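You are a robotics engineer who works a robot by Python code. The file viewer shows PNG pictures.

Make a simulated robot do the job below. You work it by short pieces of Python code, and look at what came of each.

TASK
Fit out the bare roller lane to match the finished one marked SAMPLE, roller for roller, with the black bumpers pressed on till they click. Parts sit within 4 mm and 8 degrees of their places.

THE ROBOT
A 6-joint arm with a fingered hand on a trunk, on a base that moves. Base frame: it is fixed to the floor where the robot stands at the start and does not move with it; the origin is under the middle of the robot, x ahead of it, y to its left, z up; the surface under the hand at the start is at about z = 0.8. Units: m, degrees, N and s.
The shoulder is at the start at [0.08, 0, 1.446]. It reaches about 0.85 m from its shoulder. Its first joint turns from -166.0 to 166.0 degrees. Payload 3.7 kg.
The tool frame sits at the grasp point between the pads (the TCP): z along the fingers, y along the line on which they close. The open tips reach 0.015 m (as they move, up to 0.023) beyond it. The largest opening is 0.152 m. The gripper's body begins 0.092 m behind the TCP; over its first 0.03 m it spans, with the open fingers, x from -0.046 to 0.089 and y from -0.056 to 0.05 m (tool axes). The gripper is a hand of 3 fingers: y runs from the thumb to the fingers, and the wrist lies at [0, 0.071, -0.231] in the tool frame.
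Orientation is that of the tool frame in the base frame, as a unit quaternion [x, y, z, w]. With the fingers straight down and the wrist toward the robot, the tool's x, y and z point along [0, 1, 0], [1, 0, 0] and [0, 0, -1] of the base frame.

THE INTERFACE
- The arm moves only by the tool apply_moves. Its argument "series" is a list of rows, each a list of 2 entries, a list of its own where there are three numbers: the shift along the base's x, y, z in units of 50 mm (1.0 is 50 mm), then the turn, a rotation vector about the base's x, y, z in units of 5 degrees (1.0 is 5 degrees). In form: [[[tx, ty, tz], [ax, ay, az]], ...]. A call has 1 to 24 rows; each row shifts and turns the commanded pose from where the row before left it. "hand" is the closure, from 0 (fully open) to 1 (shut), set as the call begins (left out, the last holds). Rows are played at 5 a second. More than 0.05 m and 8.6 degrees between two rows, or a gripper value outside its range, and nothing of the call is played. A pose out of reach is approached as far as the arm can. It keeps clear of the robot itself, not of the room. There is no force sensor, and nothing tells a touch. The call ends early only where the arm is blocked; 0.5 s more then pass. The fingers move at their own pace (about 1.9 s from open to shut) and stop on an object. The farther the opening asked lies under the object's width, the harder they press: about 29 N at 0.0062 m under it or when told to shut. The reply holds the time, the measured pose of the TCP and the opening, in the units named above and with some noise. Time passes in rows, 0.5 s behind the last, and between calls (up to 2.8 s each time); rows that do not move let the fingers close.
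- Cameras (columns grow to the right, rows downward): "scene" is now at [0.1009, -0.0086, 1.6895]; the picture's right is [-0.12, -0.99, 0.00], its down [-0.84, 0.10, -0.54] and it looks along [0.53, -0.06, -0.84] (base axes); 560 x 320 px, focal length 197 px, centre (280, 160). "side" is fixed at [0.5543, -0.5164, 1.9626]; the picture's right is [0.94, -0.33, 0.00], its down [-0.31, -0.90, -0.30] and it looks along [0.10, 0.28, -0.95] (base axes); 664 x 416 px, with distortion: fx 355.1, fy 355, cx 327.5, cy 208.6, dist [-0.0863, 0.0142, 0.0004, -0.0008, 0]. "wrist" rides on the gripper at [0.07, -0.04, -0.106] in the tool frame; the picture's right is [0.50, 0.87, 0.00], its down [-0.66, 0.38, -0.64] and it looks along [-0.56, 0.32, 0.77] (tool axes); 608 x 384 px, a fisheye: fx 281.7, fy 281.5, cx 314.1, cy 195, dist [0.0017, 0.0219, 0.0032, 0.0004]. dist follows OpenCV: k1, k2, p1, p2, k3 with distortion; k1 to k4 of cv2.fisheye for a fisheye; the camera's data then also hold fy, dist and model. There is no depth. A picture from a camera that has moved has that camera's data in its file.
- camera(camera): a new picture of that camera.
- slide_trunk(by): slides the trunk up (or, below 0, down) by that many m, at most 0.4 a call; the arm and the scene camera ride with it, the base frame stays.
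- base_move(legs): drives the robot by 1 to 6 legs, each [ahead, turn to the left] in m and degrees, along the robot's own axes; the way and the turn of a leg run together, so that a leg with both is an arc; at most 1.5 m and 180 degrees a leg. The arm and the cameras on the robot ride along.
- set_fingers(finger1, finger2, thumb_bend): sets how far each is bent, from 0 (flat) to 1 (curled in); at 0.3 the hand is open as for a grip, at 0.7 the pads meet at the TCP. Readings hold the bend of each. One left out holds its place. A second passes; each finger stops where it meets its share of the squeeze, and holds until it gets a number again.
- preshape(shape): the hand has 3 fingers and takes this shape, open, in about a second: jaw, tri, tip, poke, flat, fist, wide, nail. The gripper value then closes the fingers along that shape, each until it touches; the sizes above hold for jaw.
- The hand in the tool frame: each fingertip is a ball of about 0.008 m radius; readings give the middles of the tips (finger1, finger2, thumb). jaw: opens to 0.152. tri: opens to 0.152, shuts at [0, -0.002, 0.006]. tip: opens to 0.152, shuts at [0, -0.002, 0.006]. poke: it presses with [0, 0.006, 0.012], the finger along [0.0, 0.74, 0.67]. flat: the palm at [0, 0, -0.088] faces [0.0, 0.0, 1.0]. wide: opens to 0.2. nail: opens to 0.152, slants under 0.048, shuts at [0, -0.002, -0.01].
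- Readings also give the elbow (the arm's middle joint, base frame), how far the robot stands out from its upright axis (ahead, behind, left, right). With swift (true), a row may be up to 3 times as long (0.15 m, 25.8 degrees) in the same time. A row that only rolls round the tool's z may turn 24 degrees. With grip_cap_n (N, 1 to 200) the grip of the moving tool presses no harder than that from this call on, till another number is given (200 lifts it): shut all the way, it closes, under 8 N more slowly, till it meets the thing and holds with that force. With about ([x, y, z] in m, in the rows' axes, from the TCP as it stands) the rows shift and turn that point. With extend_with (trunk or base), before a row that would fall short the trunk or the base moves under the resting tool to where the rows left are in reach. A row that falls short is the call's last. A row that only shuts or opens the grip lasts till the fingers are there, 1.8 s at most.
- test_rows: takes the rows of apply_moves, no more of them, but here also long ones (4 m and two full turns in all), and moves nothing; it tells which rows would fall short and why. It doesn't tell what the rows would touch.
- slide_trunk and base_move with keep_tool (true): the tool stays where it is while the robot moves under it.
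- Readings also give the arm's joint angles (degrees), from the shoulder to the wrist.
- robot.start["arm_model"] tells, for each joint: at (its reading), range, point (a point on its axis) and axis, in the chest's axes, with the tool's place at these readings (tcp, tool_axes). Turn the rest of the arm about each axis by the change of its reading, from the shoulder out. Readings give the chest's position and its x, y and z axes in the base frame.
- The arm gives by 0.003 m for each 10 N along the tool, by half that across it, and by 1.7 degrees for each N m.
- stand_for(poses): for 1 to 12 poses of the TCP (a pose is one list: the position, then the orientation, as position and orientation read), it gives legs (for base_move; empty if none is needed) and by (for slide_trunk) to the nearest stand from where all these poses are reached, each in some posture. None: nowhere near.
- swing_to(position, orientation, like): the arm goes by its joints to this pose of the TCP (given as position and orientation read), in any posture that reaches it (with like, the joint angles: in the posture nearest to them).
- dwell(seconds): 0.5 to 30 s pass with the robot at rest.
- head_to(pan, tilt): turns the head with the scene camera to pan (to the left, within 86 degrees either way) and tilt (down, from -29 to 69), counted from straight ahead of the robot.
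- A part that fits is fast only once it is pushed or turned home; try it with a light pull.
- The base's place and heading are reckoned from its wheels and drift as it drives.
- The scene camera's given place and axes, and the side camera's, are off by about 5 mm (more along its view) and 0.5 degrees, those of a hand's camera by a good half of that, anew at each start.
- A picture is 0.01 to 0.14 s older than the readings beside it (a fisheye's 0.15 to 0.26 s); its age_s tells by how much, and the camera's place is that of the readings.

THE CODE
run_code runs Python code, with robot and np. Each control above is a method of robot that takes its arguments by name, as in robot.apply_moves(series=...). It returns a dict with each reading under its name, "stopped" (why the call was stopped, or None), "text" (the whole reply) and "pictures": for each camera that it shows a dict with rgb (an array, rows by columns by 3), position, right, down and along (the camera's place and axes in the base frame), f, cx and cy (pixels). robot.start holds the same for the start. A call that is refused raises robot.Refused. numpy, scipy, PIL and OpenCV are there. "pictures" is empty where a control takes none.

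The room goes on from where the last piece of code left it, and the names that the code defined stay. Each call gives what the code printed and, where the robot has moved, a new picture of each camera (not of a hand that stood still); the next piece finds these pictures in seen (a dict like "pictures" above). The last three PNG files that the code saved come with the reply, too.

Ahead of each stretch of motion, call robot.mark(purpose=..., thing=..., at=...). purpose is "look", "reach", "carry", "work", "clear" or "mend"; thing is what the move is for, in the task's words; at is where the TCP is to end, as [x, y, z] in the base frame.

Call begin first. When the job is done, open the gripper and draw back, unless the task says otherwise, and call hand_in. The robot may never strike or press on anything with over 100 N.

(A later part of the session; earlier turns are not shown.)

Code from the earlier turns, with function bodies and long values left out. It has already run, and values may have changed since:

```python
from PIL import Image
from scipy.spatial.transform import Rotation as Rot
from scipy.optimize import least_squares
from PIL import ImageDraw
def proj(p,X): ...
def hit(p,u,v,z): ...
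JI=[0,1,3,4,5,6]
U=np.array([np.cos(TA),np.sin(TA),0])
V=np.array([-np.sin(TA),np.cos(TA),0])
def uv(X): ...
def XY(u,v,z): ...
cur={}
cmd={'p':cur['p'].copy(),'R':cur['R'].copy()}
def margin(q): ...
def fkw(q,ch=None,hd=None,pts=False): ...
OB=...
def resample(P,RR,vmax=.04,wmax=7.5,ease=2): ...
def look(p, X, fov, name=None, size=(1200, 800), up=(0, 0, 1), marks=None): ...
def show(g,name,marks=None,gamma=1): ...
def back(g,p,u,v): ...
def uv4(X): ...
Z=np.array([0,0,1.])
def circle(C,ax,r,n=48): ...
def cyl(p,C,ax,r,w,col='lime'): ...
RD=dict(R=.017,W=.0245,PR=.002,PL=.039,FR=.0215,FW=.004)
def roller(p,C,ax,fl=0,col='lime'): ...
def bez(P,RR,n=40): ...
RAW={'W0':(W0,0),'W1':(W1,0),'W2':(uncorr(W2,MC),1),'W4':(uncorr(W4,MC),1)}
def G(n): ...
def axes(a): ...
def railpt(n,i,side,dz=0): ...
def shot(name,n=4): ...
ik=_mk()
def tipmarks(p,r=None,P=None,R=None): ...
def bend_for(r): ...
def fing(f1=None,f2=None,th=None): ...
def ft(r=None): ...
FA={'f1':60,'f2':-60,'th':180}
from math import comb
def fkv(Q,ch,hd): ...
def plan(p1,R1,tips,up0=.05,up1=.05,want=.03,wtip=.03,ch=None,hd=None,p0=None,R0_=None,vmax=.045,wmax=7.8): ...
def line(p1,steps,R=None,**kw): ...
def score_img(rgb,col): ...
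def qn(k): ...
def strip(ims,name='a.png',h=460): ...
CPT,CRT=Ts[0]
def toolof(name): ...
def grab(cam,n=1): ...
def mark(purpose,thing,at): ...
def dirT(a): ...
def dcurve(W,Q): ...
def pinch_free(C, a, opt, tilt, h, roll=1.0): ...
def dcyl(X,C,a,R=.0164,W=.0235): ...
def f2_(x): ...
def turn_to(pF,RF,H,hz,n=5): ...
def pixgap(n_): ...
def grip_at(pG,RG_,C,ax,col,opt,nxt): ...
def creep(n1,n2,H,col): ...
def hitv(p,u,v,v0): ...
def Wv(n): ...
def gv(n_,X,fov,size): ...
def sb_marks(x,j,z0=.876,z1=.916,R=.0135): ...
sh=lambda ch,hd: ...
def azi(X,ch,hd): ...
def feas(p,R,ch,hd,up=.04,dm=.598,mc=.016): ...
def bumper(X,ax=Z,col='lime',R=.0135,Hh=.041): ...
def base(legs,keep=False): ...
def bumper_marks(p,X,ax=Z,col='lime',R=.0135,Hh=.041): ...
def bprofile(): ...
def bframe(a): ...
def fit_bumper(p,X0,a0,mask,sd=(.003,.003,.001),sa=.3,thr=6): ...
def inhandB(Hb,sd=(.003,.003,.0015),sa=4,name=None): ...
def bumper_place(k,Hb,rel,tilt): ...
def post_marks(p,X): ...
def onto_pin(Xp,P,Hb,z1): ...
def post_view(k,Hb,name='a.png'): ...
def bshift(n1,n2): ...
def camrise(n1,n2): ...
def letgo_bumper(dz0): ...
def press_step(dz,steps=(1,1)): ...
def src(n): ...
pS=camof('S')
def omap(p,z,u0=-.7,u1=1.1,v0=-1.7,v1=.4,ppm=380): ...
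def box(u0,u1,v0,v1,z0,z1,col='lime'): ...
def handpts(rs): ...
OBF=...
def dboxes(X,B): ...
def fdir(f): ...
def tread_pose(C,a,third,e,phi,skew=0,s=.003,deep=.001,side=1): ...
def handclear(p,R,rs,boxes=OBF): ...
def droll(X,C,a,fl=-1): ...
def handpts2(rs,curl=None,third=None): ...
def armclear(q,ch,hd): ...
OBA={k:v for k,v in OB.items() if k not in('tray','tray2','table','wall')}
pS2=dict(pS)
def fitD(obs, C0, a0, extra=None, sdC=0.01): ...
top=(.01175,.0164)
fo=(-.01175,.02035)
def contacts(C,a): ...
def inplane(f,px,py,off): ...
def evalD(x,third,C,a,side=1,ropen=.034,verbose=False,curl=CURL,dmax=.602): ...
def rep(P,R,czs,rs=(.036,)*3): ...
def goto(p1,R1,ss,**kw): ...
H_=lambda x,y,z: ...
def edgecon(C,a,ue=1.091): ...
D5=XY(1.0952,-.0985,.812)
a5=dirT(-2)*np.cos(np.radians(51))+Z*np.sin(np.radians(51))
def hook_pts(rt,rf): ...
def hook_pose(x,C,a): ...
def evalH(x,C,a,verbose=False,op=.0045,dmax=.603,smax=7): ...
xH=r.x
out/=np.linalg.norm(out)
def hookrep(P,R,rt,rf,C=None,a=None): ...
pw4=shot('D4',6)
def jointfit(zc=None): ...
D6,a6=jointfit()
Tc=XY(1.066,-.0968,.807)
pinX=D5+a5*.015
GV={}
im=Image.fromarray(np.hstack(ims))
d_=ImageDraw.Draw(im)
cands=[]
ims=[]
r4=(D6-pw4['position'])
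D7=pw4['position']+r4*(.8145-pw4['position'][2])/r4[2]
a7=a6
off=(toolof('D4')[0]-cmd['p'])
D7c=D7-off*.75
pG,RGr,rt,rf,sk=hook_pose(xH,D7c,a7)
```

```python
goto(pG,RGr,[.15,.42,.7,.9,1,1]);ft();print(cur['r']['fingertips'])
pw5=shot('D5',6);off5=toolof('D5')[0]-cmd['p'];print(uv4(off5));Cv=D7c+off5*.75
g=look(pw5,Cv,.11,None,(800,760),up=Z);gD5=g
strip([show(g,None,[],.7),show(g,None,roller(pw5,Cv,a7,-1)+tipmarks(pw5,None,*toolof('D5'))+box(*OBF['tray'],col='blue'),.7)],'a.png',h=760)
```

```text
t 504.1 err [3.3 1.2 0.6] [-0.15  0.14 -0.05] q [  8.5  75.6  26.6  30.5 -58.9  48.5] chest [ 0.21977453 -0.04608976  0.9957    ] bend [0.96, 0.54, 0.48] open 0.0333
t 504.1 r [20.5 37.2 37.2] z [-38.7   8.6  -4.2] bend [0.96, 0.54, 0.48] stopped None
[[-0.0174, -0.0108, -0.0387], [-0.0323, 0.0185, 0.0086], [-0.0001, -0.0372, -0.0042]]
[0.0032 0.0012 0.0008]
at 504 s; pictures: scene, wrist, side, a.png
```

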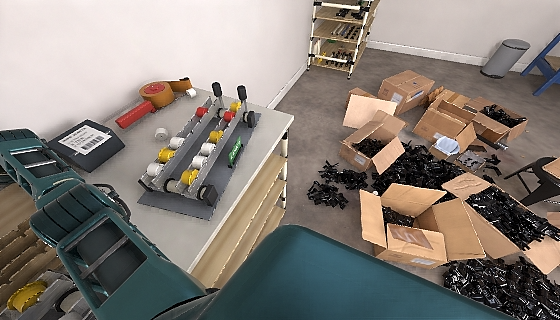

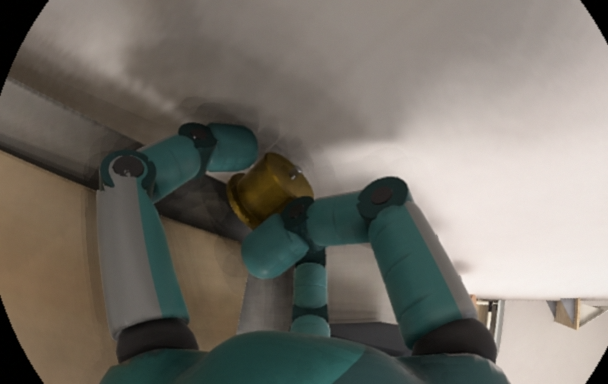

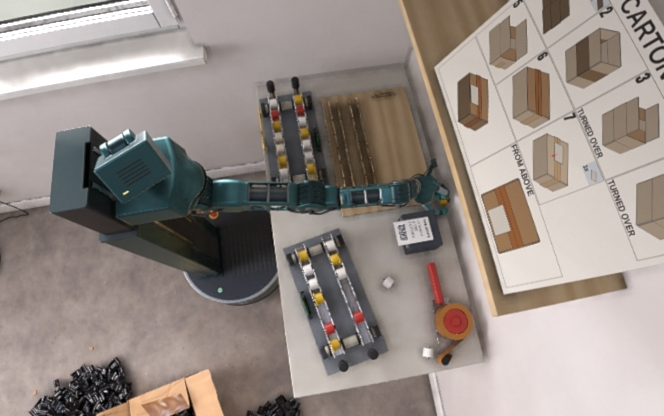

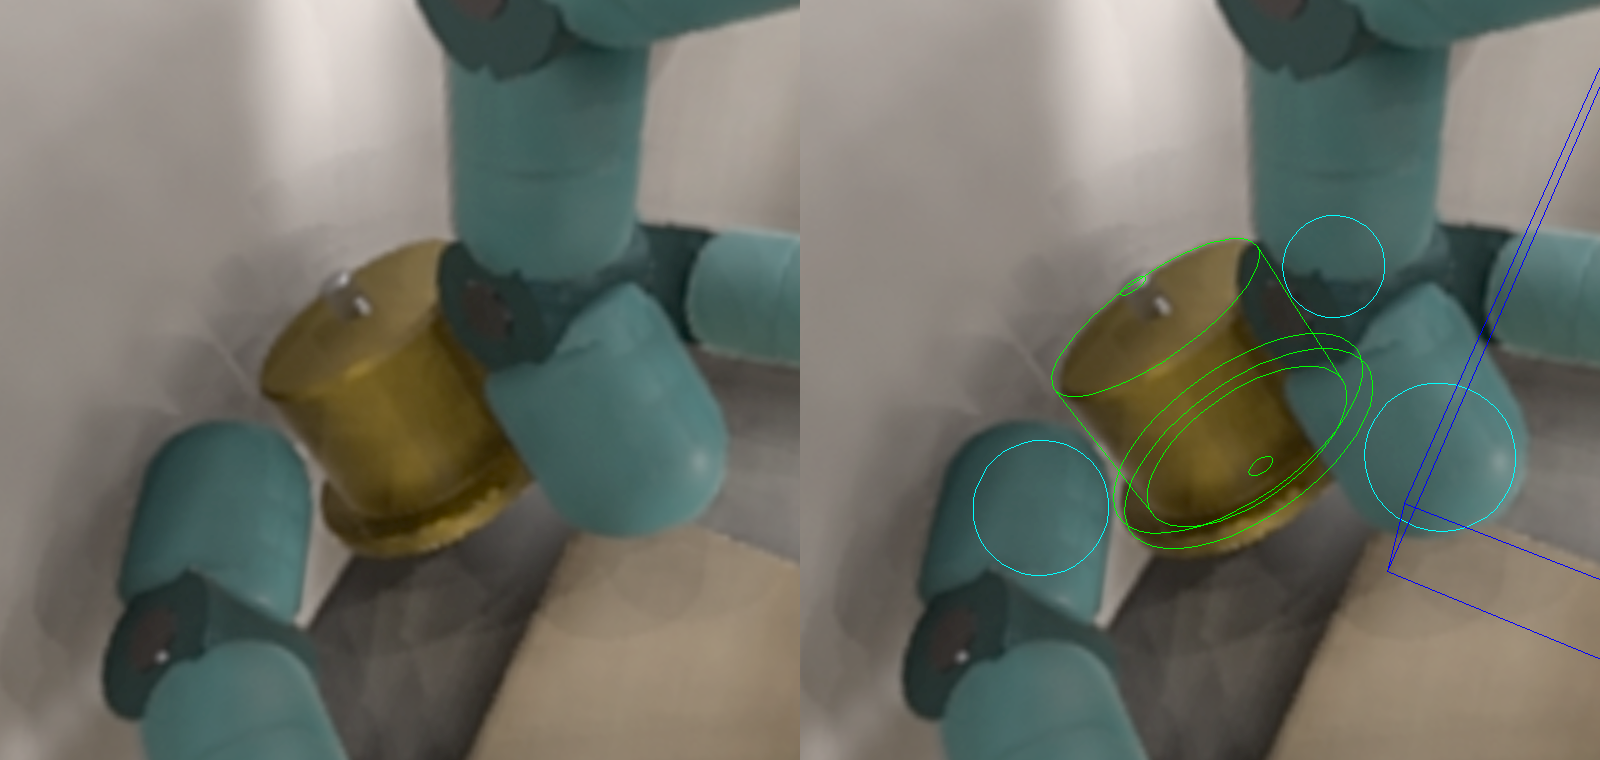

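```python
H_=lambda x,y,z:uv4(hit(pw5,*back(gD5,pw5,x,y),z))
print('tray corner',H_(572,535,.807),'back edge',H_(470,755,.807),'right edge',H_(795,560,.807),'table edge',H_(352,555,.797),H_(305,630,.797))
pS3=dict(pS);pS3['rgb']=grab('side',8)['rgb']
dI=np.abs(pS3['rgb'].astype(float)*pS2['rgb'].mean()/pS3['rgb'].mean()-pS2['rgb']).max(-1)
a_=Image.fromarray(np.clip(dI*3,0,255).astype(np.uint8)[60:310,250:480]).convert('RGB');b_=Image.fromarray(pS3['rgb'][60:310,250:480]);strip([a_,b_],'b.png',h=900)
strip([show(Wv('D4'),None,[],.7).crop((60,60,460,384)),show(Wv('D5'),None,[],.7).crop((60,60,460,384))],'a.png',h=760)
print(cur['r']['text'])
```

```text
tray corner [ 1.0682 -0.0899  0.807 ] back edge [ 1.0682 -0.0575  0.807 ] right edge [ 1.0414 -0.0991  0.807 ] table edge [ 1.0956 -0.0798  0.797 ] [ 1.0956 -0.0669  0.797 ]
time: 504.1
position: [1.0713, -0.2906, 0.8321]
orientation: [0.85, -0.02, 0.459, 0.258]
opening: 0.0333
shape: fingers
bend: [0.96, 0.54, 0.48]
fingertips: [[-0.0174, -0.0108, -0.0387], [-0.0323, 0.0185, 0.0086], [-0.0001, -0.0372, -0.0042]]
joint angles: [8.5, 75.6, 0.0, 26.6, 30.5, -58.9, 48.5]
elbow: [0.6227, -0.1626, 0.9469]
joints allow a turn about the tool's z of: [80.0, -10.0]
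trunk travel left (down, up): [-0.354, 0.486]
robot x, y, heading: [0.2238, -0.0435, -10.1]
stands out: [0.893, 0.268, 0.304, 0.304]
chest position: [0.2232, -0.0438, 0.9957]
chest axes: [[0.9855, -0.1695, -0.0009], [0.1695, 0.9855, -0.0005], [0.0009, 0.0003, 1.0]]
head pan, tilt: [-65.1, 49.9]
at 504 s; pictures: b.png, a.png
```

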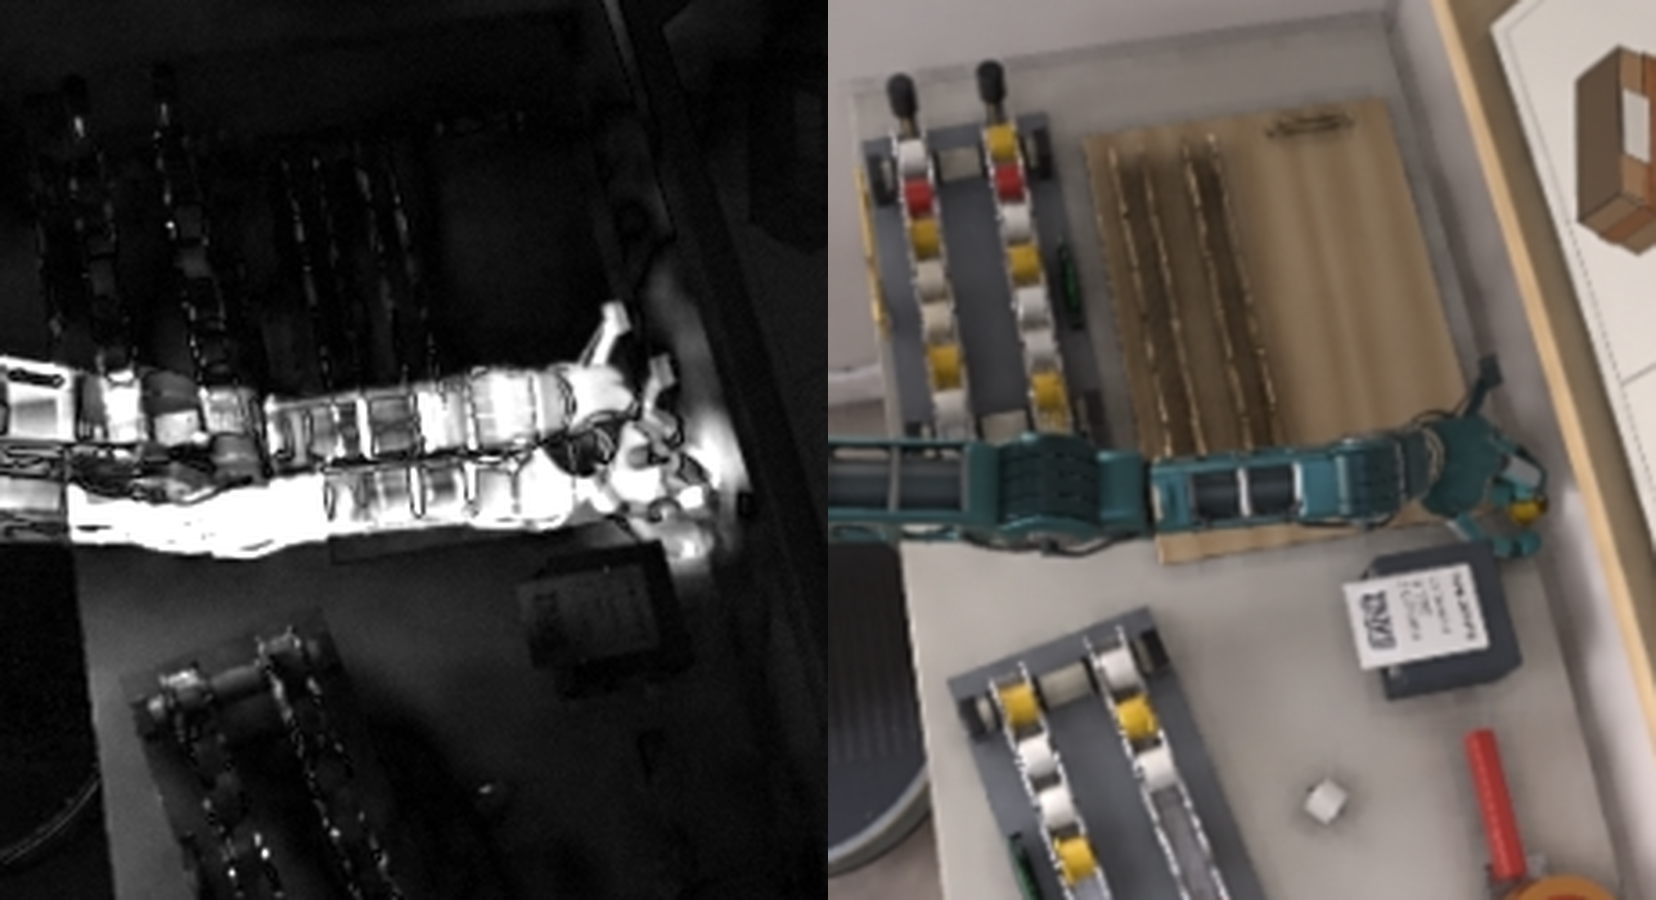

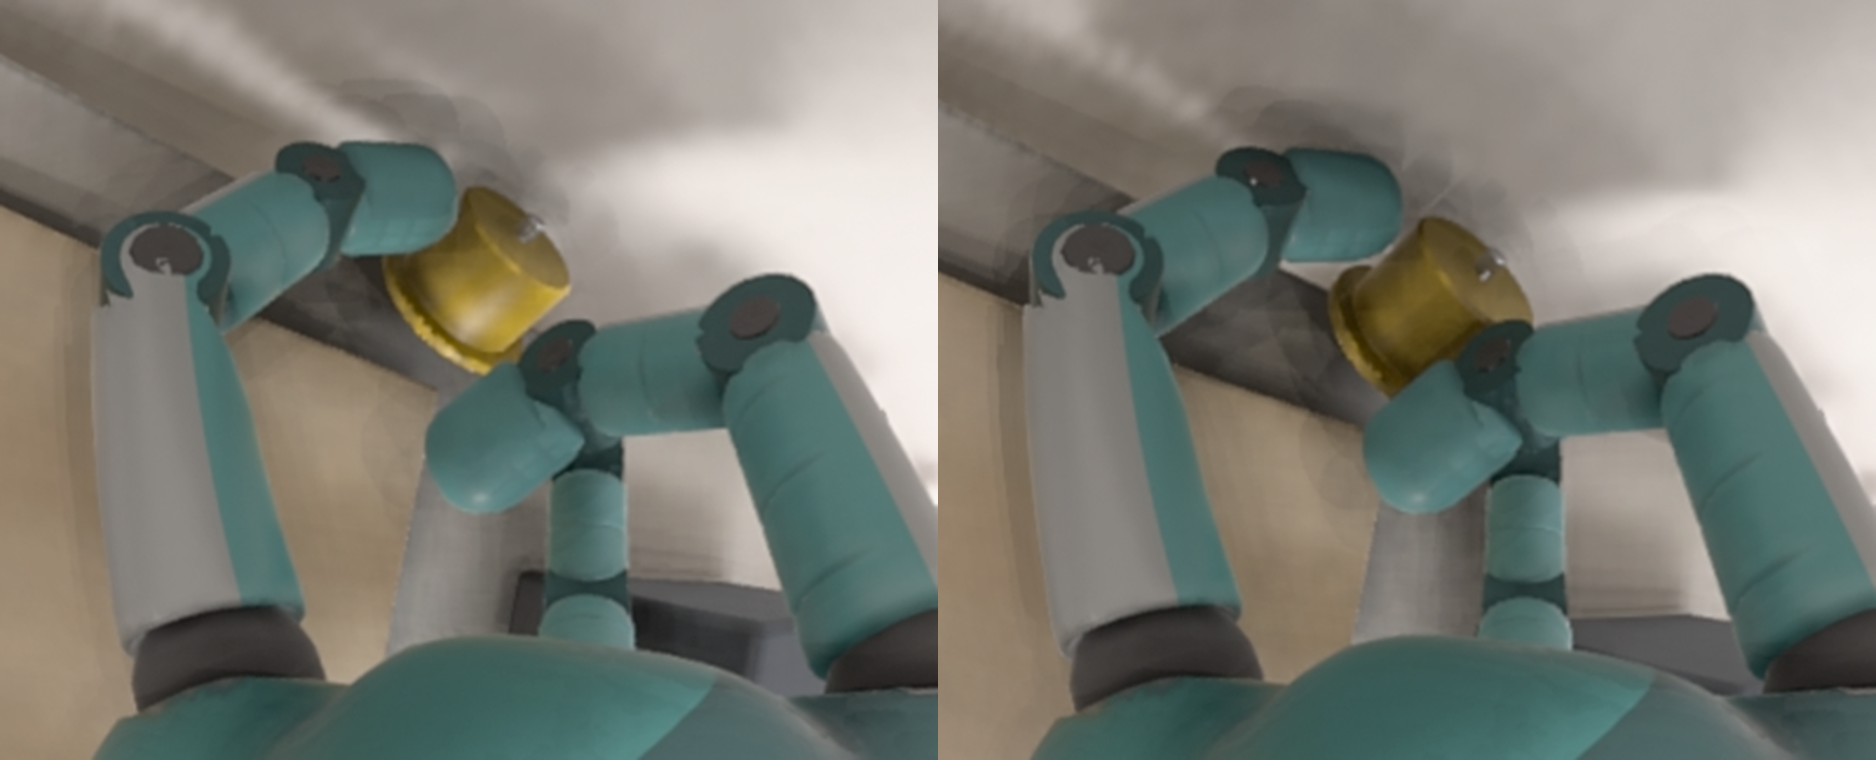

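```python
line(cmd['p']-U*.002,[1],grip_cap_n=14);ft();print(cur['r']['fingertips'])
```

```text
t 504.8 err [2.4 1.3 0. ] [-0.15  0.14 -0.05] q [  8.6  74.2  29.7  30.2 -60.5  49.4] chest [ 0.21957454 -0.04609098  0.9957    ] bend [0.96, 0.58, 0.5] open 0.0341
t 504.8 r [20.5 31.3 36.4] z [-38.7   6.8  -2. ] bend [0.96, 0.58, 0.5] stopped None
[[-0.0174, -0.0108, -0.0387], [-0.0275, 0.015, 0.0068], [0.0001, -0.0364, -0.002]]
at 505 s; pictures: scene, wrist, side
```

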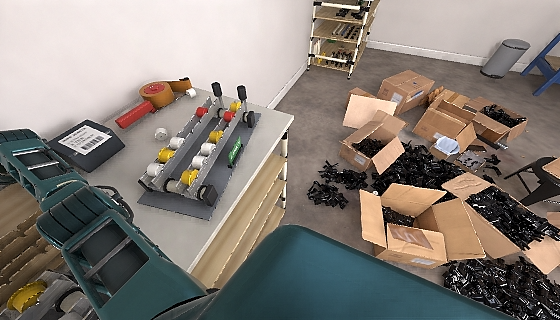

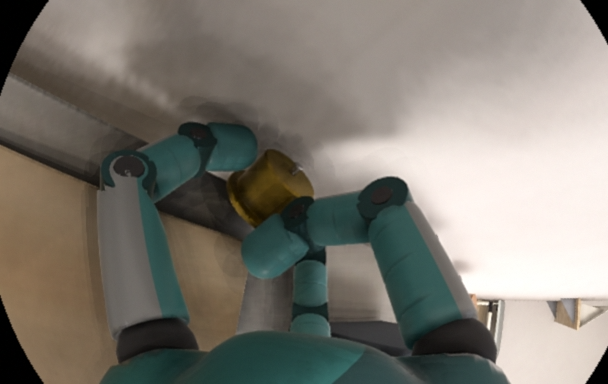

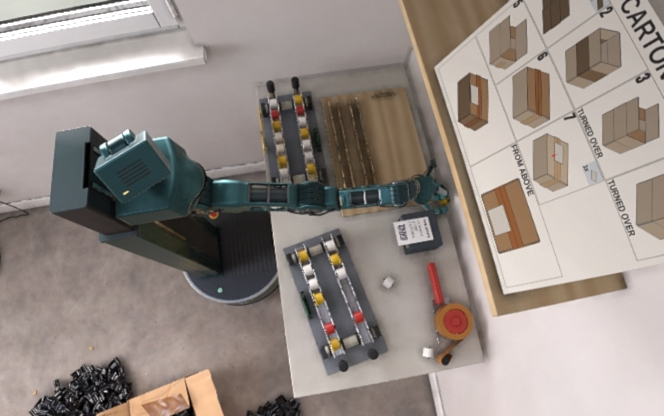

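```python
fing(None,bend_for(.017),bend_for(.034));T=np.array(cur['r']['fingertips']);print(T,np.linalg.norm(T[1]-T[2])*1e3)
pw6=shot('D6',6);Cv=D7c+(toolof('D6')[0]-cmd['p'])*.75
g=look(pw6,Cv,.11,None,(800,760),up=Z);gD6=g
strip([show(g,None,[],.7),show(g,None,roller(pw6,Cv,a7,-1)+tipmarks(pw6,None,*toolof('D6')),.7)],'a.png',h=760)
```

```text
t 505.9 r [20.5 27.8 22.4] z [-38.7   8.5  -4.2] bend [0.96, 0.59, 0.56] stopped None
[[-0.0174 -0.0108 -0.0387]
 [-0.0241  0.0138  0.0085]
 [-0.0001 -0.0224 -0.0042]] 45.25185079087926
at 506 s; pictures: scene, wrist, side, a.png
```

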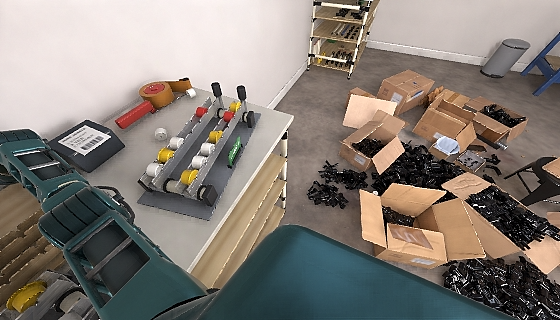

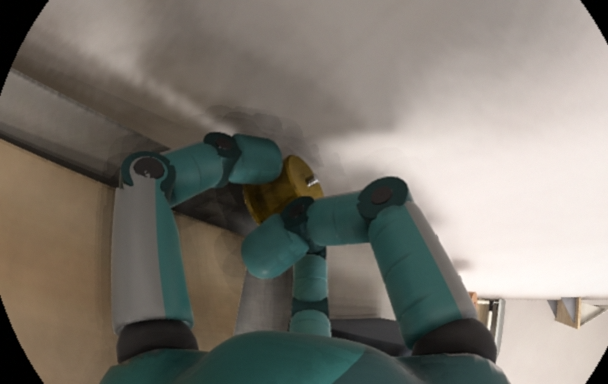

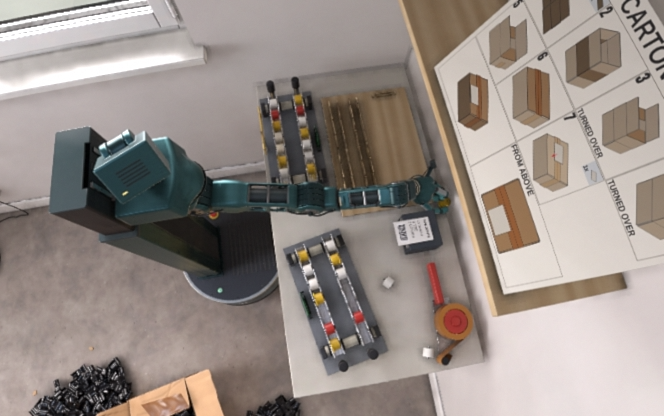

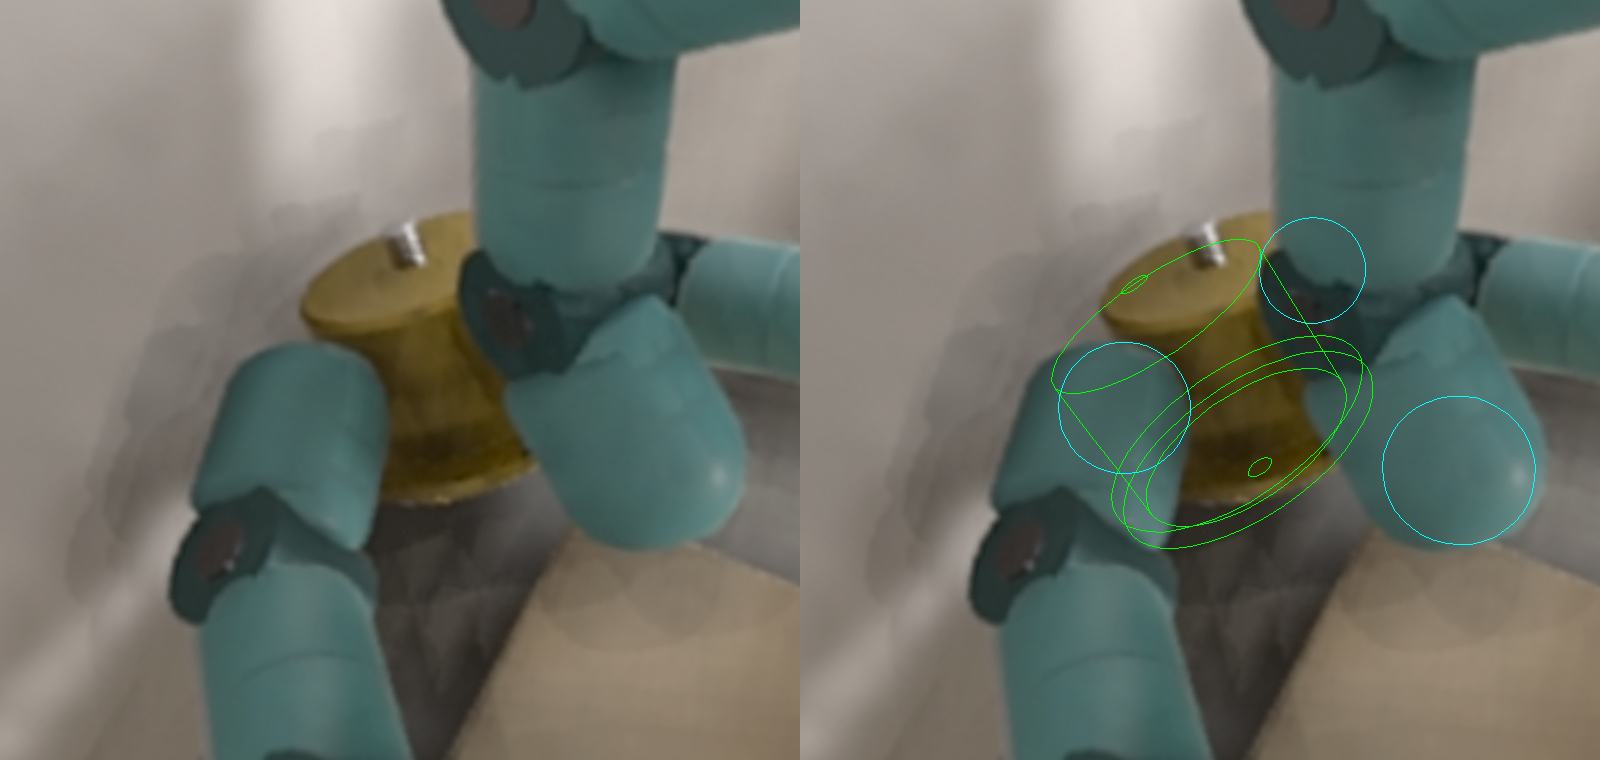

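```python
g=gD6;P6,R6=toolof('D6')
def fit1(g,obs,C0,a0,sd=.01,sz=(0,0)):
    e1=np.cross(a0,Z);e1/=np.linalg.norm(e1);e2=np.cross(e1,a0)
    def pose(x): a=a0+e1*x[3]+e2*x[4];return C0+x[:3],a/np.linalg.norm(a)
    def dl(w,q):
        A_,B_=w[:-1],w[1:];t=np.clip(((q-A_)*(B_-A_)).sum(1)/((B_-A_)**2).sum(1),0,1);E=A_+(B_-A_)*t[:,None]-q;n=np.linalg.norm(E,axis=1);i=n.argmin();t_=(B_-A_)[i];return n[i]*np.sign(t_[0]*E[i,1]-t_[1]*E[i,0])
    def f(x):
        C,a=pose(x);o=[];s=np.linalg.norm(C-g['position'])/g['f']/.0003
        for k,px,py in obs:
            q=np.array([px,py],float)
            if k=='side': o.append(min((dl(proj(g,l),q) for l,_ in cyl(g,C,a,RD['R']+sz[0],RD['W'])[2:]),key=abs)*s)
            elif k[0]=='pt': o+=list((proj(g,C+a*k[1])-q)*s)
            else: o.append(dl(proj(g,circle(C+a*k[0],a,k[1]+(sz[0] if k[1]<.018 else sz[1]),120)),q)*s)
        return np.r_[o,x[:3]/sd,x[3:]/.5]
    r=least_squares(f,np.zeros(5),x_scale=[1e-3]*3+[.02]*2);C,a=pose(r.x);print('C',uv4(C),'el %.1f az %.1f'%(np.degrees(np.arcsin(a[2])),np.degrees(np.arctan2(a@V,a@U))),'rms',np.sqrt(np.mean(r.fun**2)).round(2));return C,a
o6=[(top,301,308),(top,345,332),(top,455,298),(top,350,252),(top,455,212),(('pt',.0155),402,230),(('pt',.01175),412,263),(fo,390,503),(fo,470,500),(fo,535,470)]
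C6,ax6=fit1(g,o6,Cv-V*.007,dirT(-25)*.64+Z*.77,sz=(-.0004,0))
def tiprel(C,a,P,R):
    T=P+np.array(cur['r']['fingertips'])@R.T;zt=R[:,2];w=zt-a*(a@zt);w/=np.linalg.norm(w);l=np.cross(a,w)
    for f,t in zip(FA,T): d=t-C;print(f,uv4(t),'axial %.1f lateral %.1f deep %.1f radial %.1f'%(d@a*1e3,d@l*1e3,d@w*1e3,np.linalg.norm(d-a*(d@a))*1e3))
tiprel(C6,ax6,P6,R6)
pS3['rgb']=grab('side',12)['rgb'];gS=look(pS3,C6,.13,None,(760,760),up=U)
strip([show(g,None,roller(pw6,C6,ax6,-1)+tipmarks(pw6,None,P6,R6),.7),show(gS,None,roller(pS3,C6,ax6,-1)+tipmarks(pS3,None,P6,R6),.7)],'a.png',h=760)
```

```text
C [ 1.0905 -0.1038  0.8194] el 60.7 az -12.7 rms 1.01
f1 [ 1.0577 -0.0886  0.8289] axial -9.0 lateral 3.3 deep -36.2 radial 36.3
f2 [ 1.0908 -0.1275  0.8126] axial -3.2 lateral -21.9 deep 10.8 radial 24.5
th [ 1.0971 -0.0838  0.8223] axial 3.5 lateral 20.9 deep -2.2 radial 21.0
at 506 s; pictures: a.png
```

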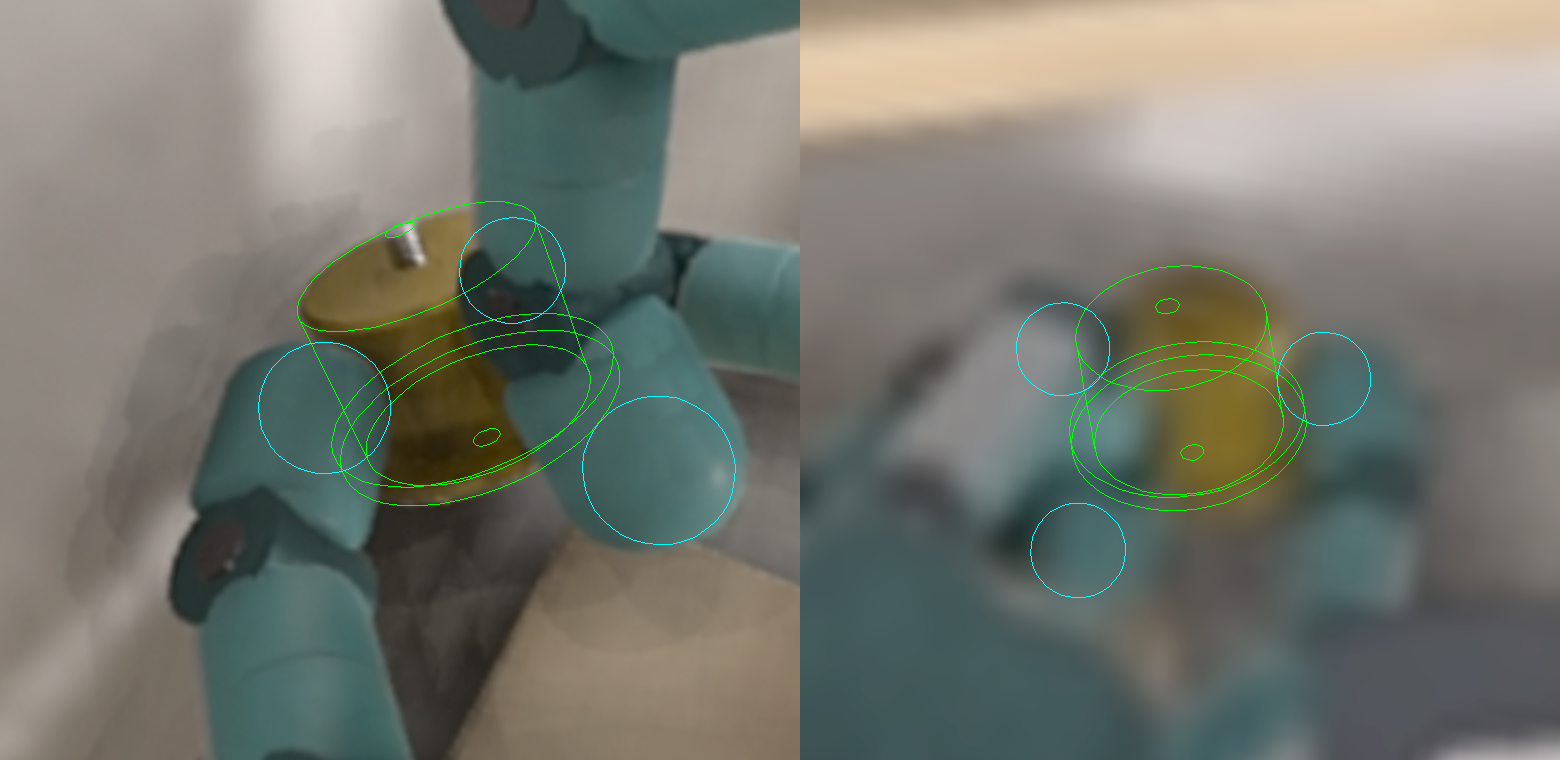

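```python
H6=(R6.T@(C6-P6),R6.T@ax6)
mark('mend','yellow roller, away from the wall',cmd['p']+out*.05)
line(cmd['p']+out*.012,[.1,.35,.7,1,1]);ft();T=np.array(cur['r']['fingertips']);print(T,np.linalg.norm(T[1]-T[2])*1e3)
pw7=shot('D7',6);P7,R7=toolof('D7');C7=P7+R7@H6[0]
g=look(pw7,C7,.11,None,(800,760),up=Z);gD7=g
strip([show(g,None,[],.7),show(g,None,roller(pw7,C7,R7@H6[1],-1)+tipmarks(pw7,None,P7,R7),.7)],'a.png',h=760)
```

```text
t 507.1 err [ 0.2  0.8 -0.5] [-0.07  0.36 -0.2 ] q [  8.6  71.3  38.3  28.7 -65.6  52.7] chest [ 0.21837334 -0.04589831  0.9947    ] bend [0.96, 0.59, 0.56] open 0.026
t 507.1 r [20.5 27.8 23. ] z [-38.7   8.5  -4.6] bend [0.96, 0.59, 0.56] stopped None
[[-0.0174 -0.0108 -0.0387]
 [-0.0241  0.0138  0.0085]
 [ 0.0006 -0.023  -0.0046]] 46.21623091512331
at 507 s; pictures: scene, wrist, side, a.png
```

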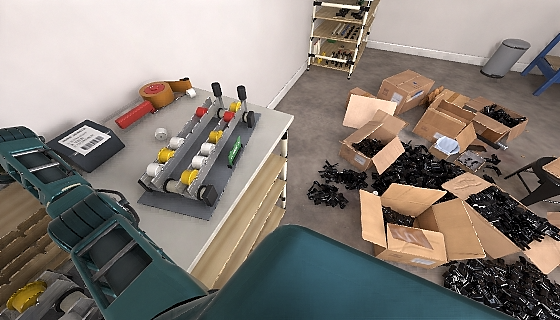

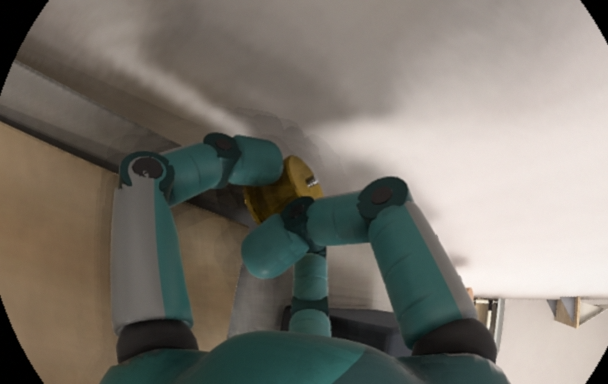

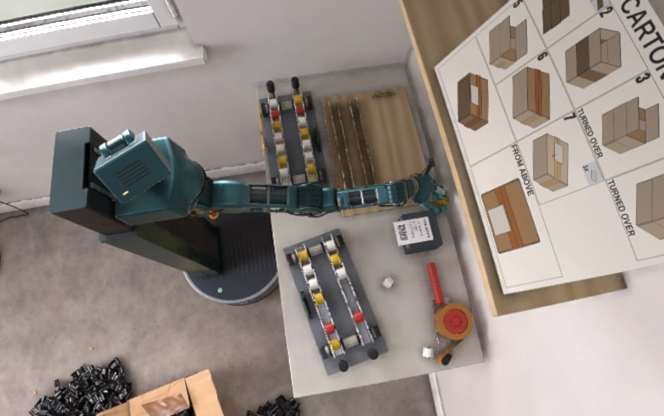

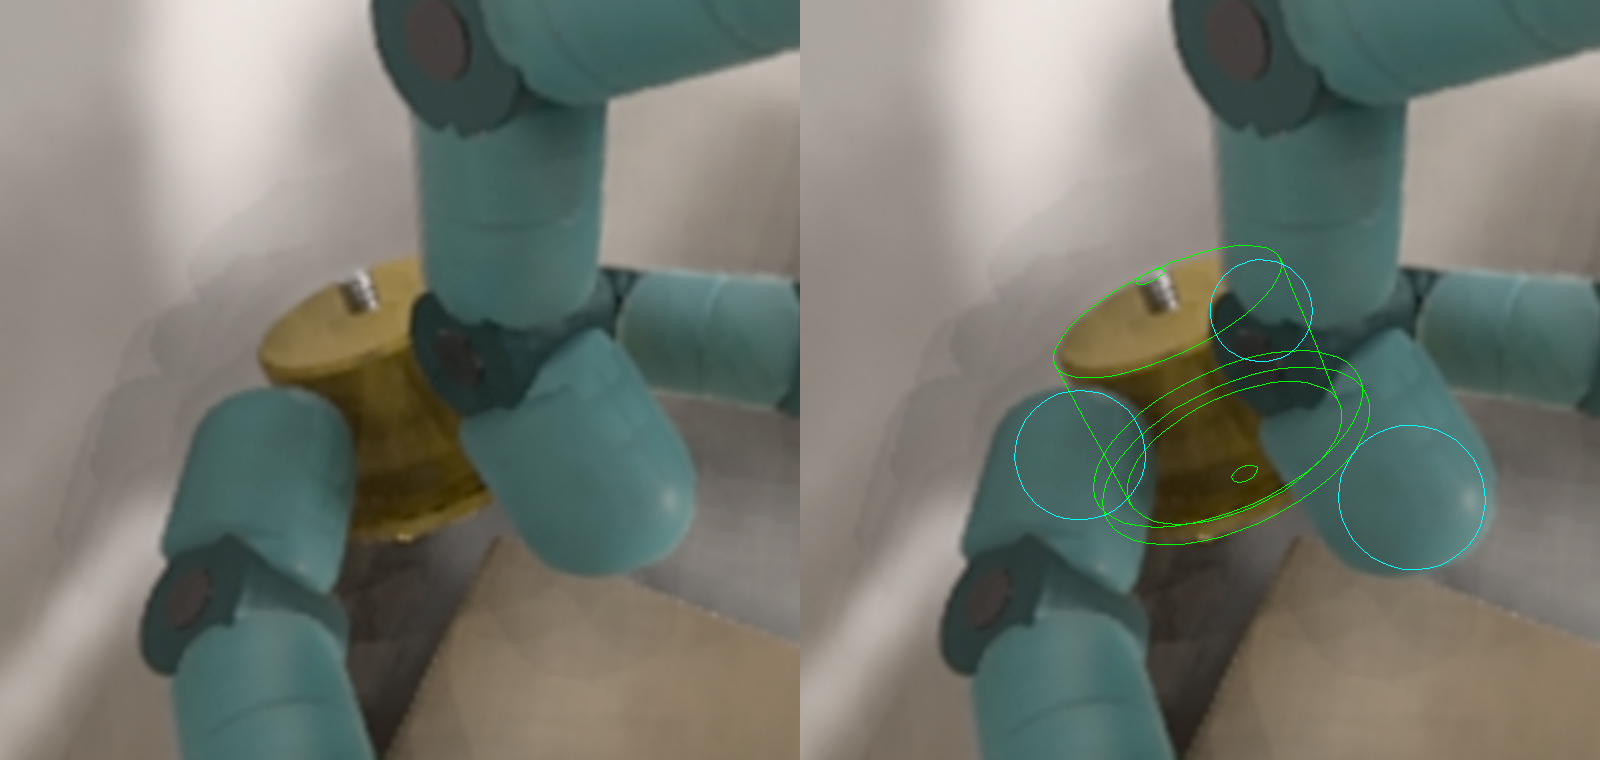

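```python
HD=(R7.T@(C7-P7)+H6[1]*0+ (H6[0]-CPT)/np.linalg.norm(H6[0]-CPT)*.002,H6[1]);print(HD)
Xh,radh,tagh=hook_pts(.023,.028)
def lay_pose(H,C,azf,roll,slope=8):
    # roller at C, flange towards azimuth azf and raised by slope; hand rolled about the axle
    a=-(dirT(azf)*np.cos(np.radians(slope))+Z*np.sin(np.radians(slope)));dn=-Z+a*a[2];dn/=np.linalg.norm(dn);dn=Rot.from_rotvec(a*np.radians(roll)).apply(dn)
    w=Z-H[1]*H[1][2];w/=np.linalg.norm(w);R=np.c_[a,dn,np.cross(a,dn)]@np.c_[H[1],w,np.cross(H[1],w)].T;return C-R@H[0],R
OB['A']=(.818,.858,-.355,-.315,.79,.83);OBA['A']=OB['A']
for uu,vv in((.80,-.23),(.79,-.17)):
  Cs=XY(uu,vv,.8165)
  for azf in(165,120,90,70,55,40,25):
    for roll in(-20,-10,0,10):
        p_,R_=lay_pose(HD,Cs,azf,roll);D_=dboxes(p_+Xh@R_.T,list(OBA.values()))-radh[:,None];j=D_.min(0).argmin();o=[]
        for cz in(1.15,1.2,1.25):
            ch=np.r_[cur['ch'][:2],cz];q,d=ik(p_,R_,ch,cur['hd']);o.append(None if q is None or d>.6 else (round(margin(q)),round(armclear(q,ch,cur['hd'])[0],3),round(q[6])))
        if D_.min()>0 and any(x and x[0]>2 and x[1]>.01 for x in o): print(uu,vv,azf,roll,'hand %.1f'%(D_.min()*1e3),list(OBA)[j],o)
```

```text
(array([-0.013074  , -0.00426171, -0.00064818]), array([0.91357568, 0.40444417, 0.04247813]))
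0.8 -0.23 120 -10 hand 6.0 label [(12, np.float64(0.076), 106), None, None]
0.8 -0.23 120 0 hand 5.2 table [(10, np.float64(0.037), 108), (17, np.float64(0.079), 101), None]
0.8 -0.23 120 10 hand 1.6 table [(12, np.float64(0.013), 107), (17, np.float64(0.054), 100), (24, np.float64(0.08), 91)]
0.8 -0.23 90 -10 hand 7.9 table [(18, np.float64(0.024), 136), (25, np.float64(0.062), 131), (34, np.float64(0.106), 126)]
0.8 -0.23 90 0 hand 5.2 table [(20, np.float64(-0.006), 136), (26, np.float64(0.03), 131), (34, np.float64(0.071), 126)]
0.8 -0.23 90 10 hand 1.6 table [(24, np.float64(-0.009), 135), (31, np.float64(0.022), 129), (37, np.float64(0.053), 123)]
0.8 -0.23 70 -20 hand 4.1 table [(19, np.float64(0.048), 153), (23, np.float64(0.09), 149), None]
0.8 -0.23 70 -10 hand 7.9 table [(18, np.float64(0.0), 154), (21, np.float64(0.037), 151), (25, np.float64(0.08), 147)]
0.8 -0.23 70 0 hand 5.2 table [(18, np.float64(-0.012), 154), (21, np.float64(0.02), 151), (25, np.float64(0.057), 147)]
0.8 -0.23 70 10 hand 1.6 table [(19, np.float64(-0.016), 153), (23, np.float64(0.012), 149), (28, np.float64(0.042), 144)]
0.8 -0.23 55 -20 hand 4.1 table [(5, np.float64(0.024), 167), (8, np.float64(0.063), 164), (11, np.float64(0.106), 161)]
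0.8 -0.23 55 -10 hand 7.9 table [(4, np.float64(-0.011), 168), (6, np.float64(0.025), 166), (9, np.float64(0.066), 163)]
0.8 -0.23 55 0 hand 5.2 table [(4, np.float64(-0.014), 168), (6, np.float64(0.017), 166), (9, np.float64(0.05), 163)]
0.8 -0.23 55 10 hand 1.6 table [(5, np.float64(-0.019), 167), (7, np.float64(0.01), 165), (10, np.float64(0.037), 162)]
0.8 -0.23 25 -20 hand 4.1 table [(7, np.float64(-0.007), -165), (6, np.float64(0.029), -166), (5, np.float64(0.07), -167)]
0.8 -0.23 25 -10 hand 7.9 table [(8, np.float64(-0.016), -164), (7, np.float64(0.018), -165), (7, np.float64(0.055), -165)]
0.8 -0.23 25 0 hand 5.2 table [(7, np.float64(-0.014), -165), (9, np.float64(0.016), -163), (10, np.float64(0.046), -162)]
0.8 -0.23 25 10 hand 1.6 table [(8, np.float64(-0.004), -164), (10, np.float64(0.018), -162), (13, np.float64(0.043), -159)]
0.79 -0.17 120 -10 hand 5.5 label [(5, np.float64(0.02), 118), (11, np.float64(0.058), 113), (20, np.float64(0.104), 107)]
0.79 -0.17 120 0 hand 5.2 table [(6, np.float64(-0.006), 119), (12, np.float64(0.032), 113), (19, np.float64(0.075), 106)]
0.79 -0.17 120 10 hand 1.6 table [(10, np.float64(-0.013), 118), (15, np.float64(0.021), 111), (21, np.float64(0.061), 103)]
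0.79 -0.17 90 -10 hand 5.6 label [(13, np.float64(-0.009), 144), (20, np.float64(0.027), 140), (28, np.float64(0.068), 136)]
0.79 -0.17 90 0 hand 5.2 table [(17, np.float64(-0.014), 144), (23, np.float64(0.018), 139), (31, np.float64(0.052), 134)]
0.79 -0.17 90 10 hand 1.6 table [(22, np.float64(-0.019), 143), (29, np.float64(0.009), 137), (36, np.float64(0.039), 131)]
0.79 -0.17 70 -20 hand 4.1 table [(11, np.float64(0.004), 161), (14, np.float64(0.04), 158), (18, np.float64(0.084), 154)]
0.79 -0.17 70 -10 hand 7.9 table [(10, np.float64(-0.015), 162), (14, np.float64(0.019), 158), (17, np.float64(0.057), 155)]
0.79 -0.17 70 0 hand 5.2 table [(11, np.float64(-0.016), 161), (14, np.float64(0.015), 158), (18, np.float64(0.045), 154)]
0.79 -0.17 70 10 hand 1.6 table [(12, np.float64(-0.016), 160), (16, np.float64(0.01), 156), (20, np.float64(0.037), 152)]
0.79 -0.17 55 -20 hand 4.1 table [(-2, np.float64(-0.009), 174), (0, np.float64(0.027), 172), (3, np.float64(0.069), 169)]
0.79 -0.17 25 -20 hand 4.1 table [(13, np.float64(-0.013), -159), (12, np.float64(0.019), -160), (11, np.float64(0.056), -161)]
0.79 -0.17 25 -10 hand 7.9 table [(12, np.float64(-0.005), -160), (13, np.float64(0.022), -159), (13, np.float64(0.051), -159)]
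0.79 -0.17 25 0 hand 5.2 table [(12, np.float64(0.01), -160), (13, np.float64(0.027), -159), (15, np.float64(0.049), -157)]
0.79 -0.17 25 10 hand 1.6 table [(12, np.float64(0.006), -160), (15, np.float64(0.018), -157), (19, np.float64(0.043), -153)]
at 507 s; pictures: none, as the robot has not moved
```

```python
def fullclear(P,R,X=None,rad=None,tag=None,H=None):
    X,rad,tag=(Xh,radh,tagh) if X is None else (X,rad,tag)
    if H is not None: X=np.vstack([X,H[0]]);rad=np.r_[rad,.0225];tag=np.r_[tag,['roller']]
    D_=dboxes(P+X@R.T,list(OBA.values()))-rad[:,None];i,j=np.unravel_index(D_.argmin(),D_.shape);return round(float(D_.min()*1e3),1),str(tag[i]),list(OBA)[j]
pR=XY(1.052,-.082,.868);RR_=cmd['R'].copy()
ps1,Rs1=resample(*bez([cmd['p'],cmd['p']+out*.025,pR],[RR_]*3),vmax=.014)
for P_,R_ in zip(ps1,Rs1): q,d=ik(P_,R_,cur['ch'],cur['hd']);print(uv(P_),fullclear(P_,R_,H=HD),round(d,3),armclear(q,cur['ch'],cur['hd']),uv(fkw(q,pts=True)[2][2]))
for cz in(1.05,1.1,1.15,1.2,1.22): q,d=ik(pR,RR_,np.r_[cur['ch'][:2],cz],cur['hd']);print(cz,round(d,4))
chN=np.r_[cur['ch'][:2],1.2];CsD=XY(.80,-.23,.8165);pL,RL=lay_pose(HD,CsD,57,-12)
tipsH=[Xh[i] for i in(0,5,13,21,26,34,42,47,55)]+[HD[0]+x*.011 for x in(Z,HD[1],-HD[1])]
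ps2,Rs2,info=plan(pL+Z*.018,RL,tipsH,up0=.002,up1=.015,want=.02,wtip=.02,ch=chN,p0=pR,R0_=RR_,vmax=.03,wmax=7);print(info)
for P_,R_ in zip(ps2,Rs2): q,d=ik(P_,R_,chN,cur['hd']);print(uv(P_+R_@HD[0]),fullclear(P_,R_,H=HD),round(d,3),round(armclear(q,chN,cur['hd'])[0],3),q[JI].round())
```

```text
[ 1.088 -0.102  0.844] (3.3, 'f2', 'printer') 0.59 (np.float64(0.00793910386356031), 'sample') [ 0.633 -0.057  0.914]
[ 1.082 -0.1    0.851] (5.5, 'f2', 'printer') 0.583 (np.float64(0.0032811988483038984), 'sample') [ 0.631 -0.056  0.905]
[ 1.072 -0.096  0.859] (10.0, 'f2', 'printer') 0.573 (np.float64(-0.0026660191309428455), 'sample') [ 0.628 -0.053  0.894]
[ 1.063 -0.09   0.864] (15.9, 'f2', 'printer') 0.563 (np.float64(-0.008374007008213426), 'sample') [ 0.625 -0.05   0.883]
[ 1.055 -0.084  0.867] (21.4, 'f2', 'printer') 0.555 (np.float64(-0.012503623603162886), 'sample') [ 0.622 -0.047  0.875]
[ 1.052 -0.082  0.868] (23.6, 'f2', 'printer') 0.551 (np.float64(-0.013950332895866724), 'sample') [ 0.621 -0.046  0.872]
1.05 0.5536
1.1 0.5603
1.15 0.5714
1.2 0.5865
1.22 0.5936
{'rows': 21, 'arm': np.float64(0.017), 'tip': np.float64(-0.014), 'margin': np.float64(7.4), 'zmax': np.float64(0.874), 'q': [31.0, 47.0, 68.0, 19.0, -88.0, 165.0]}
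[ 1.044 -0.076  0.859] (29.4, 'f2', 'printer') 0.585 0.074 [  7.  51.  45.  33. -53.  48.]
[ 1.038 -0.069  0.863] (33.1, 'roller', 'tray') 0.582 0.074 [  6.  52.  47.  32. -56.  54.]
[ 1.028 -0.067  0.862] (32.5, 'roller', 'tray') 0.579 0.075 [  6.  52.  49.  32. -60.  62.]
[ 1.015 -0.071  0.859] (29.2, 'roller', 'tray') 0.576 0.077 [  7.  52.  50.  32. -63.  69.]
[ 1.    -0.077  0.854] (24.4, 'roller', 'tray') 0.573 0.078 [  8.  52.  52.  31. -66.  76.]
[ 0.985 -0.086  0.849] (19.0, 'roller', 'tray') 0.571 0.08 [  9.  51.  54.  31. -69.  83.]
[ 0.968 -0.096  0.843] (13.4, 'roller', 'tray') 0.568 0.081 [ 10.  51.  55.  30. -71.  90.]
[ 0.951 -0.107  0.838] (8.0, 'f1', 'printer') 0.566 0.078 [ 11.  50.  56.  29. -74.  96.]
[ 0.933 -0.118  0.833] (-6.9, 'f1', 'printer') 0.564 0.072 [ 13.  50.  58.  29. -76. 102.]
[ 0.915 -0.13   0.828] (-13.2, 'f1', 'printer') 0.561 0.067 [ 14.  50.  59.  28. -78. 108.]
[ 0.898 -0.141  0.825] (-15.4, 'f1', 'label') 0.559 0.061 [ 16.  49.  60.  27. -80. 114.]
[ 0.881 -0.151  0.822] (-13.5, 'f1', 'label') 0.557 0.056 [ 18.  49.  61.  26. -82. 120.]
[ 0.865 -0.161  0.82 ] (-4.6, 'f1', 'label') 0.555 0.05 [ 19.  48.  62.  25. -83. 126.]
[ 0.85  -0.171  0.819] (-3.2, 'th', 'label') 0.553 0.045 [ 21.  48.  63.  25. -85. 131.]
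[ 0.835 -0.181  0.819] (-14.9, 'th', 'label') 0.551 0.041 [ 23.  47.  64.  24. -86. 137.]
[ 0.823 -0.19   0.82 ] (-10.9, 'th', 'label') 0.549 0.038 [ 24.  47.  65.  23. -87. 142.]
[ 0.812 -0.199  0.822] (-3.7, 'th', 'label') 0.546 0.036 [ 26.  47.  66.  22. -88. 148.]
[ 0.804 -0.209  0.825] (4.3, 'th', 'label') 0.544 0.034 [ 28.  46.  67.  21. -89. 153.]
[ 0.799 -0.218  0.83 ] (9.0, 'th', 'label') 0.542 0.034 [ 29.  46.  68.  20. -89. 159.]
[ 0.799 -0.227  0.835] (13.0, 'th', 'label') 0.541 0.035 [ 31.  47.  68.  20. -89. 163.]
[ 0.8   -0.23   0.834] (15.0, 'roller', 'table') 0.541 0.035 [ 31.  47.  68.  19. -88. 165.]
at 507 s; pictures: none, as the robot has not moved
```

```python
pR=XY(1.059,-.087,.868);print(ik(pR,RR_,chN,cur['hd'])[1])
def carry_path(p0,R0_,p1,R1,H,ctrl,ch,n=60,tr=None):
    # the held part follows a Bezier curve; the hand's turn follows the arm's joints from start to end
    qa,qb=ik(p0,R0_,ch,cur['hd'])[0],ik(p1,R1,ch,cur['hd'])[0];t=np.linspace(0,1,n);s=t if tr is None else tr(t)
    _,RR,_=fkv(qa+np.outer(s,qb-qa),ch,cur['hd']);RR[0]=R0_;RR[-1]=R1
    Pc=np.array([p0+R0_@H[0]]+list(ctrl)+[p1+R1@H[0]]);m=len(Pc)-1;B=np.array([comb(m,i)*t**i*(1-t)**(m-i) for i in range(m+1)]).T
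    return [c-R@H[0] for c,R in zip(B@Pc,RR)],list(RR)
ctrl=[XY(1.0,-.04,.875),XY(.9,-.03,.875),XY(.81,-.05,.875),XY(.79,-.13,.865),XY(.79,-.2,.845)]
Pp,Rp=carry_path(pR,RR_,pL+Z*.016,RL,HD,ctrl,chN);ps2,Rs2=resample(Pp,Rp,vmax=.028,wmax=7)
for P_,R_ in zip(ps2,Rs2): q,d=ik(P_,R_,chN,cur['hd']);print(uv(P_+R_@HD[0]),fullclear(P_,R_,H=HD),round(d,3),round(armclear(q,chN,cur['hd'])[0],3),armclear(q,chN,cur['hd'])[1],q[JI].round())
```

```text
0.5935959750615444
[ 1.047 -0.082  0.858] (23.8, 'f2', 'printer') 0.588 0.077 ssign [  7.  52.  42.  32. -52.  47.]
[ 1.031 -0.072  0.862] (32.6, 'roller', 'tray') 0.574 0.061 sample2 [  5.  49.  52.  28. -57.  58.]
[ 1.008 -0.062  0.866] (36.5, 'roller', 'tray') 0.556 0.044 sample2 [  4.  46.  61.  24. -62.  70.]
[ 0.983 -0.055  0.869] (39.3, 'roller', 'tray') 0.538 0.031 sample2 [  3.  43.  69.  22. -68.  80.]
[ 0.958 -0.051  0.871] (41.1, 'roller', 'tray') 0.52 0.022 sample2 [  3.  41.  76.  20. -73.  89.]
[ 0.933 -0.051  0.872] (37.0, 'f2', 'ribs') 0.503 0.014 sample [  3.  39.  82.  19. -77.  97.]
[ 0.909 -0.053  0.872] (29.6, 'f2', 'ribs') 0.488 0.009 sample [  3.  37.  87.  18. -81. 104.]
[ 0.887 -0.059  0.872] (20.7, 'roller', 'ribs') 0.475 0.006 sample [  4.  36.  91.  18. -85. 111.]
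[ 0.866 -0.068  0.871] (18.9, 'roller', 'ribs') 0.465 0.006 sample [  6.  35.  94.  18. -88. 117.]
[ 0.848 -0.079  0.869] (20.9, 'roller', 'ribs') 0.458 0.009 sample [  8.  35.  96.  18. -91. 123.]
[ 0.833 -0.092  0.867] (26.4, 'roller', 'ribs') 0.454 0.015 sample [ 10.  35.  97.  18. -93. 128.]
[ 0.821 -0.107  0.864] (35.8, 'roller', 'ribs') 0.454 0.022 sample [ 13.  35.  97.  19. -94. 133.]
[ 0.811 -0.123  0.861] (38.1, 'roller', 'tray') 0.458 0.032 sample [ 15.  35.  96.  20. -95. 137.]
[ 0.804 -0.141  0.858] (37.1, 'th', 'label') 0.465 0.031 lane8 [ 18.  36.  94.  20. -96. 141.]
[ 0.799 -0.158  0.854] (23.7, 'th', 'label') 0.475 0.025 lane8 [ 21.  37.  91.  21. -95. 145.]
[ 0.796 -0.175  0.85 ] (17.1, 'th', 'label') 0.487 0.021 lane8 [ 23.  39.  88.  21. -95. 148.]
[ 0.795 -0.191  0.845] (14.6, 'th', 'label') 0.5 0.02 lane8 [ 26.  40.  83.  21. -93. 152.]
[ 0.796 -0.206  0.841] (12.7, 'th', 'label') 0.514 0.022 lane8 [ 28.  42.  78.  20. -92. 156.]
[ 0.797 -0.219  0.837] (11.7, 'th', 'label') 0.528 0.027 lane8 [ 29.  44.  73.  20. -90. 160.]
[ 0.799 -0.227  0.834] (13.1, 'th', 'label') 0.538 0.033 lane8 [ 31.  46.  69.  20. -88. 163.]
[ 0.8   -0.23   0.832] (13.0, 'roller', 'table') 0.541 0.035 lane8 [ 31.  46.  68.  19. -87. 164.]
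at 507 s; pictures: none, as the robot has not moved
```

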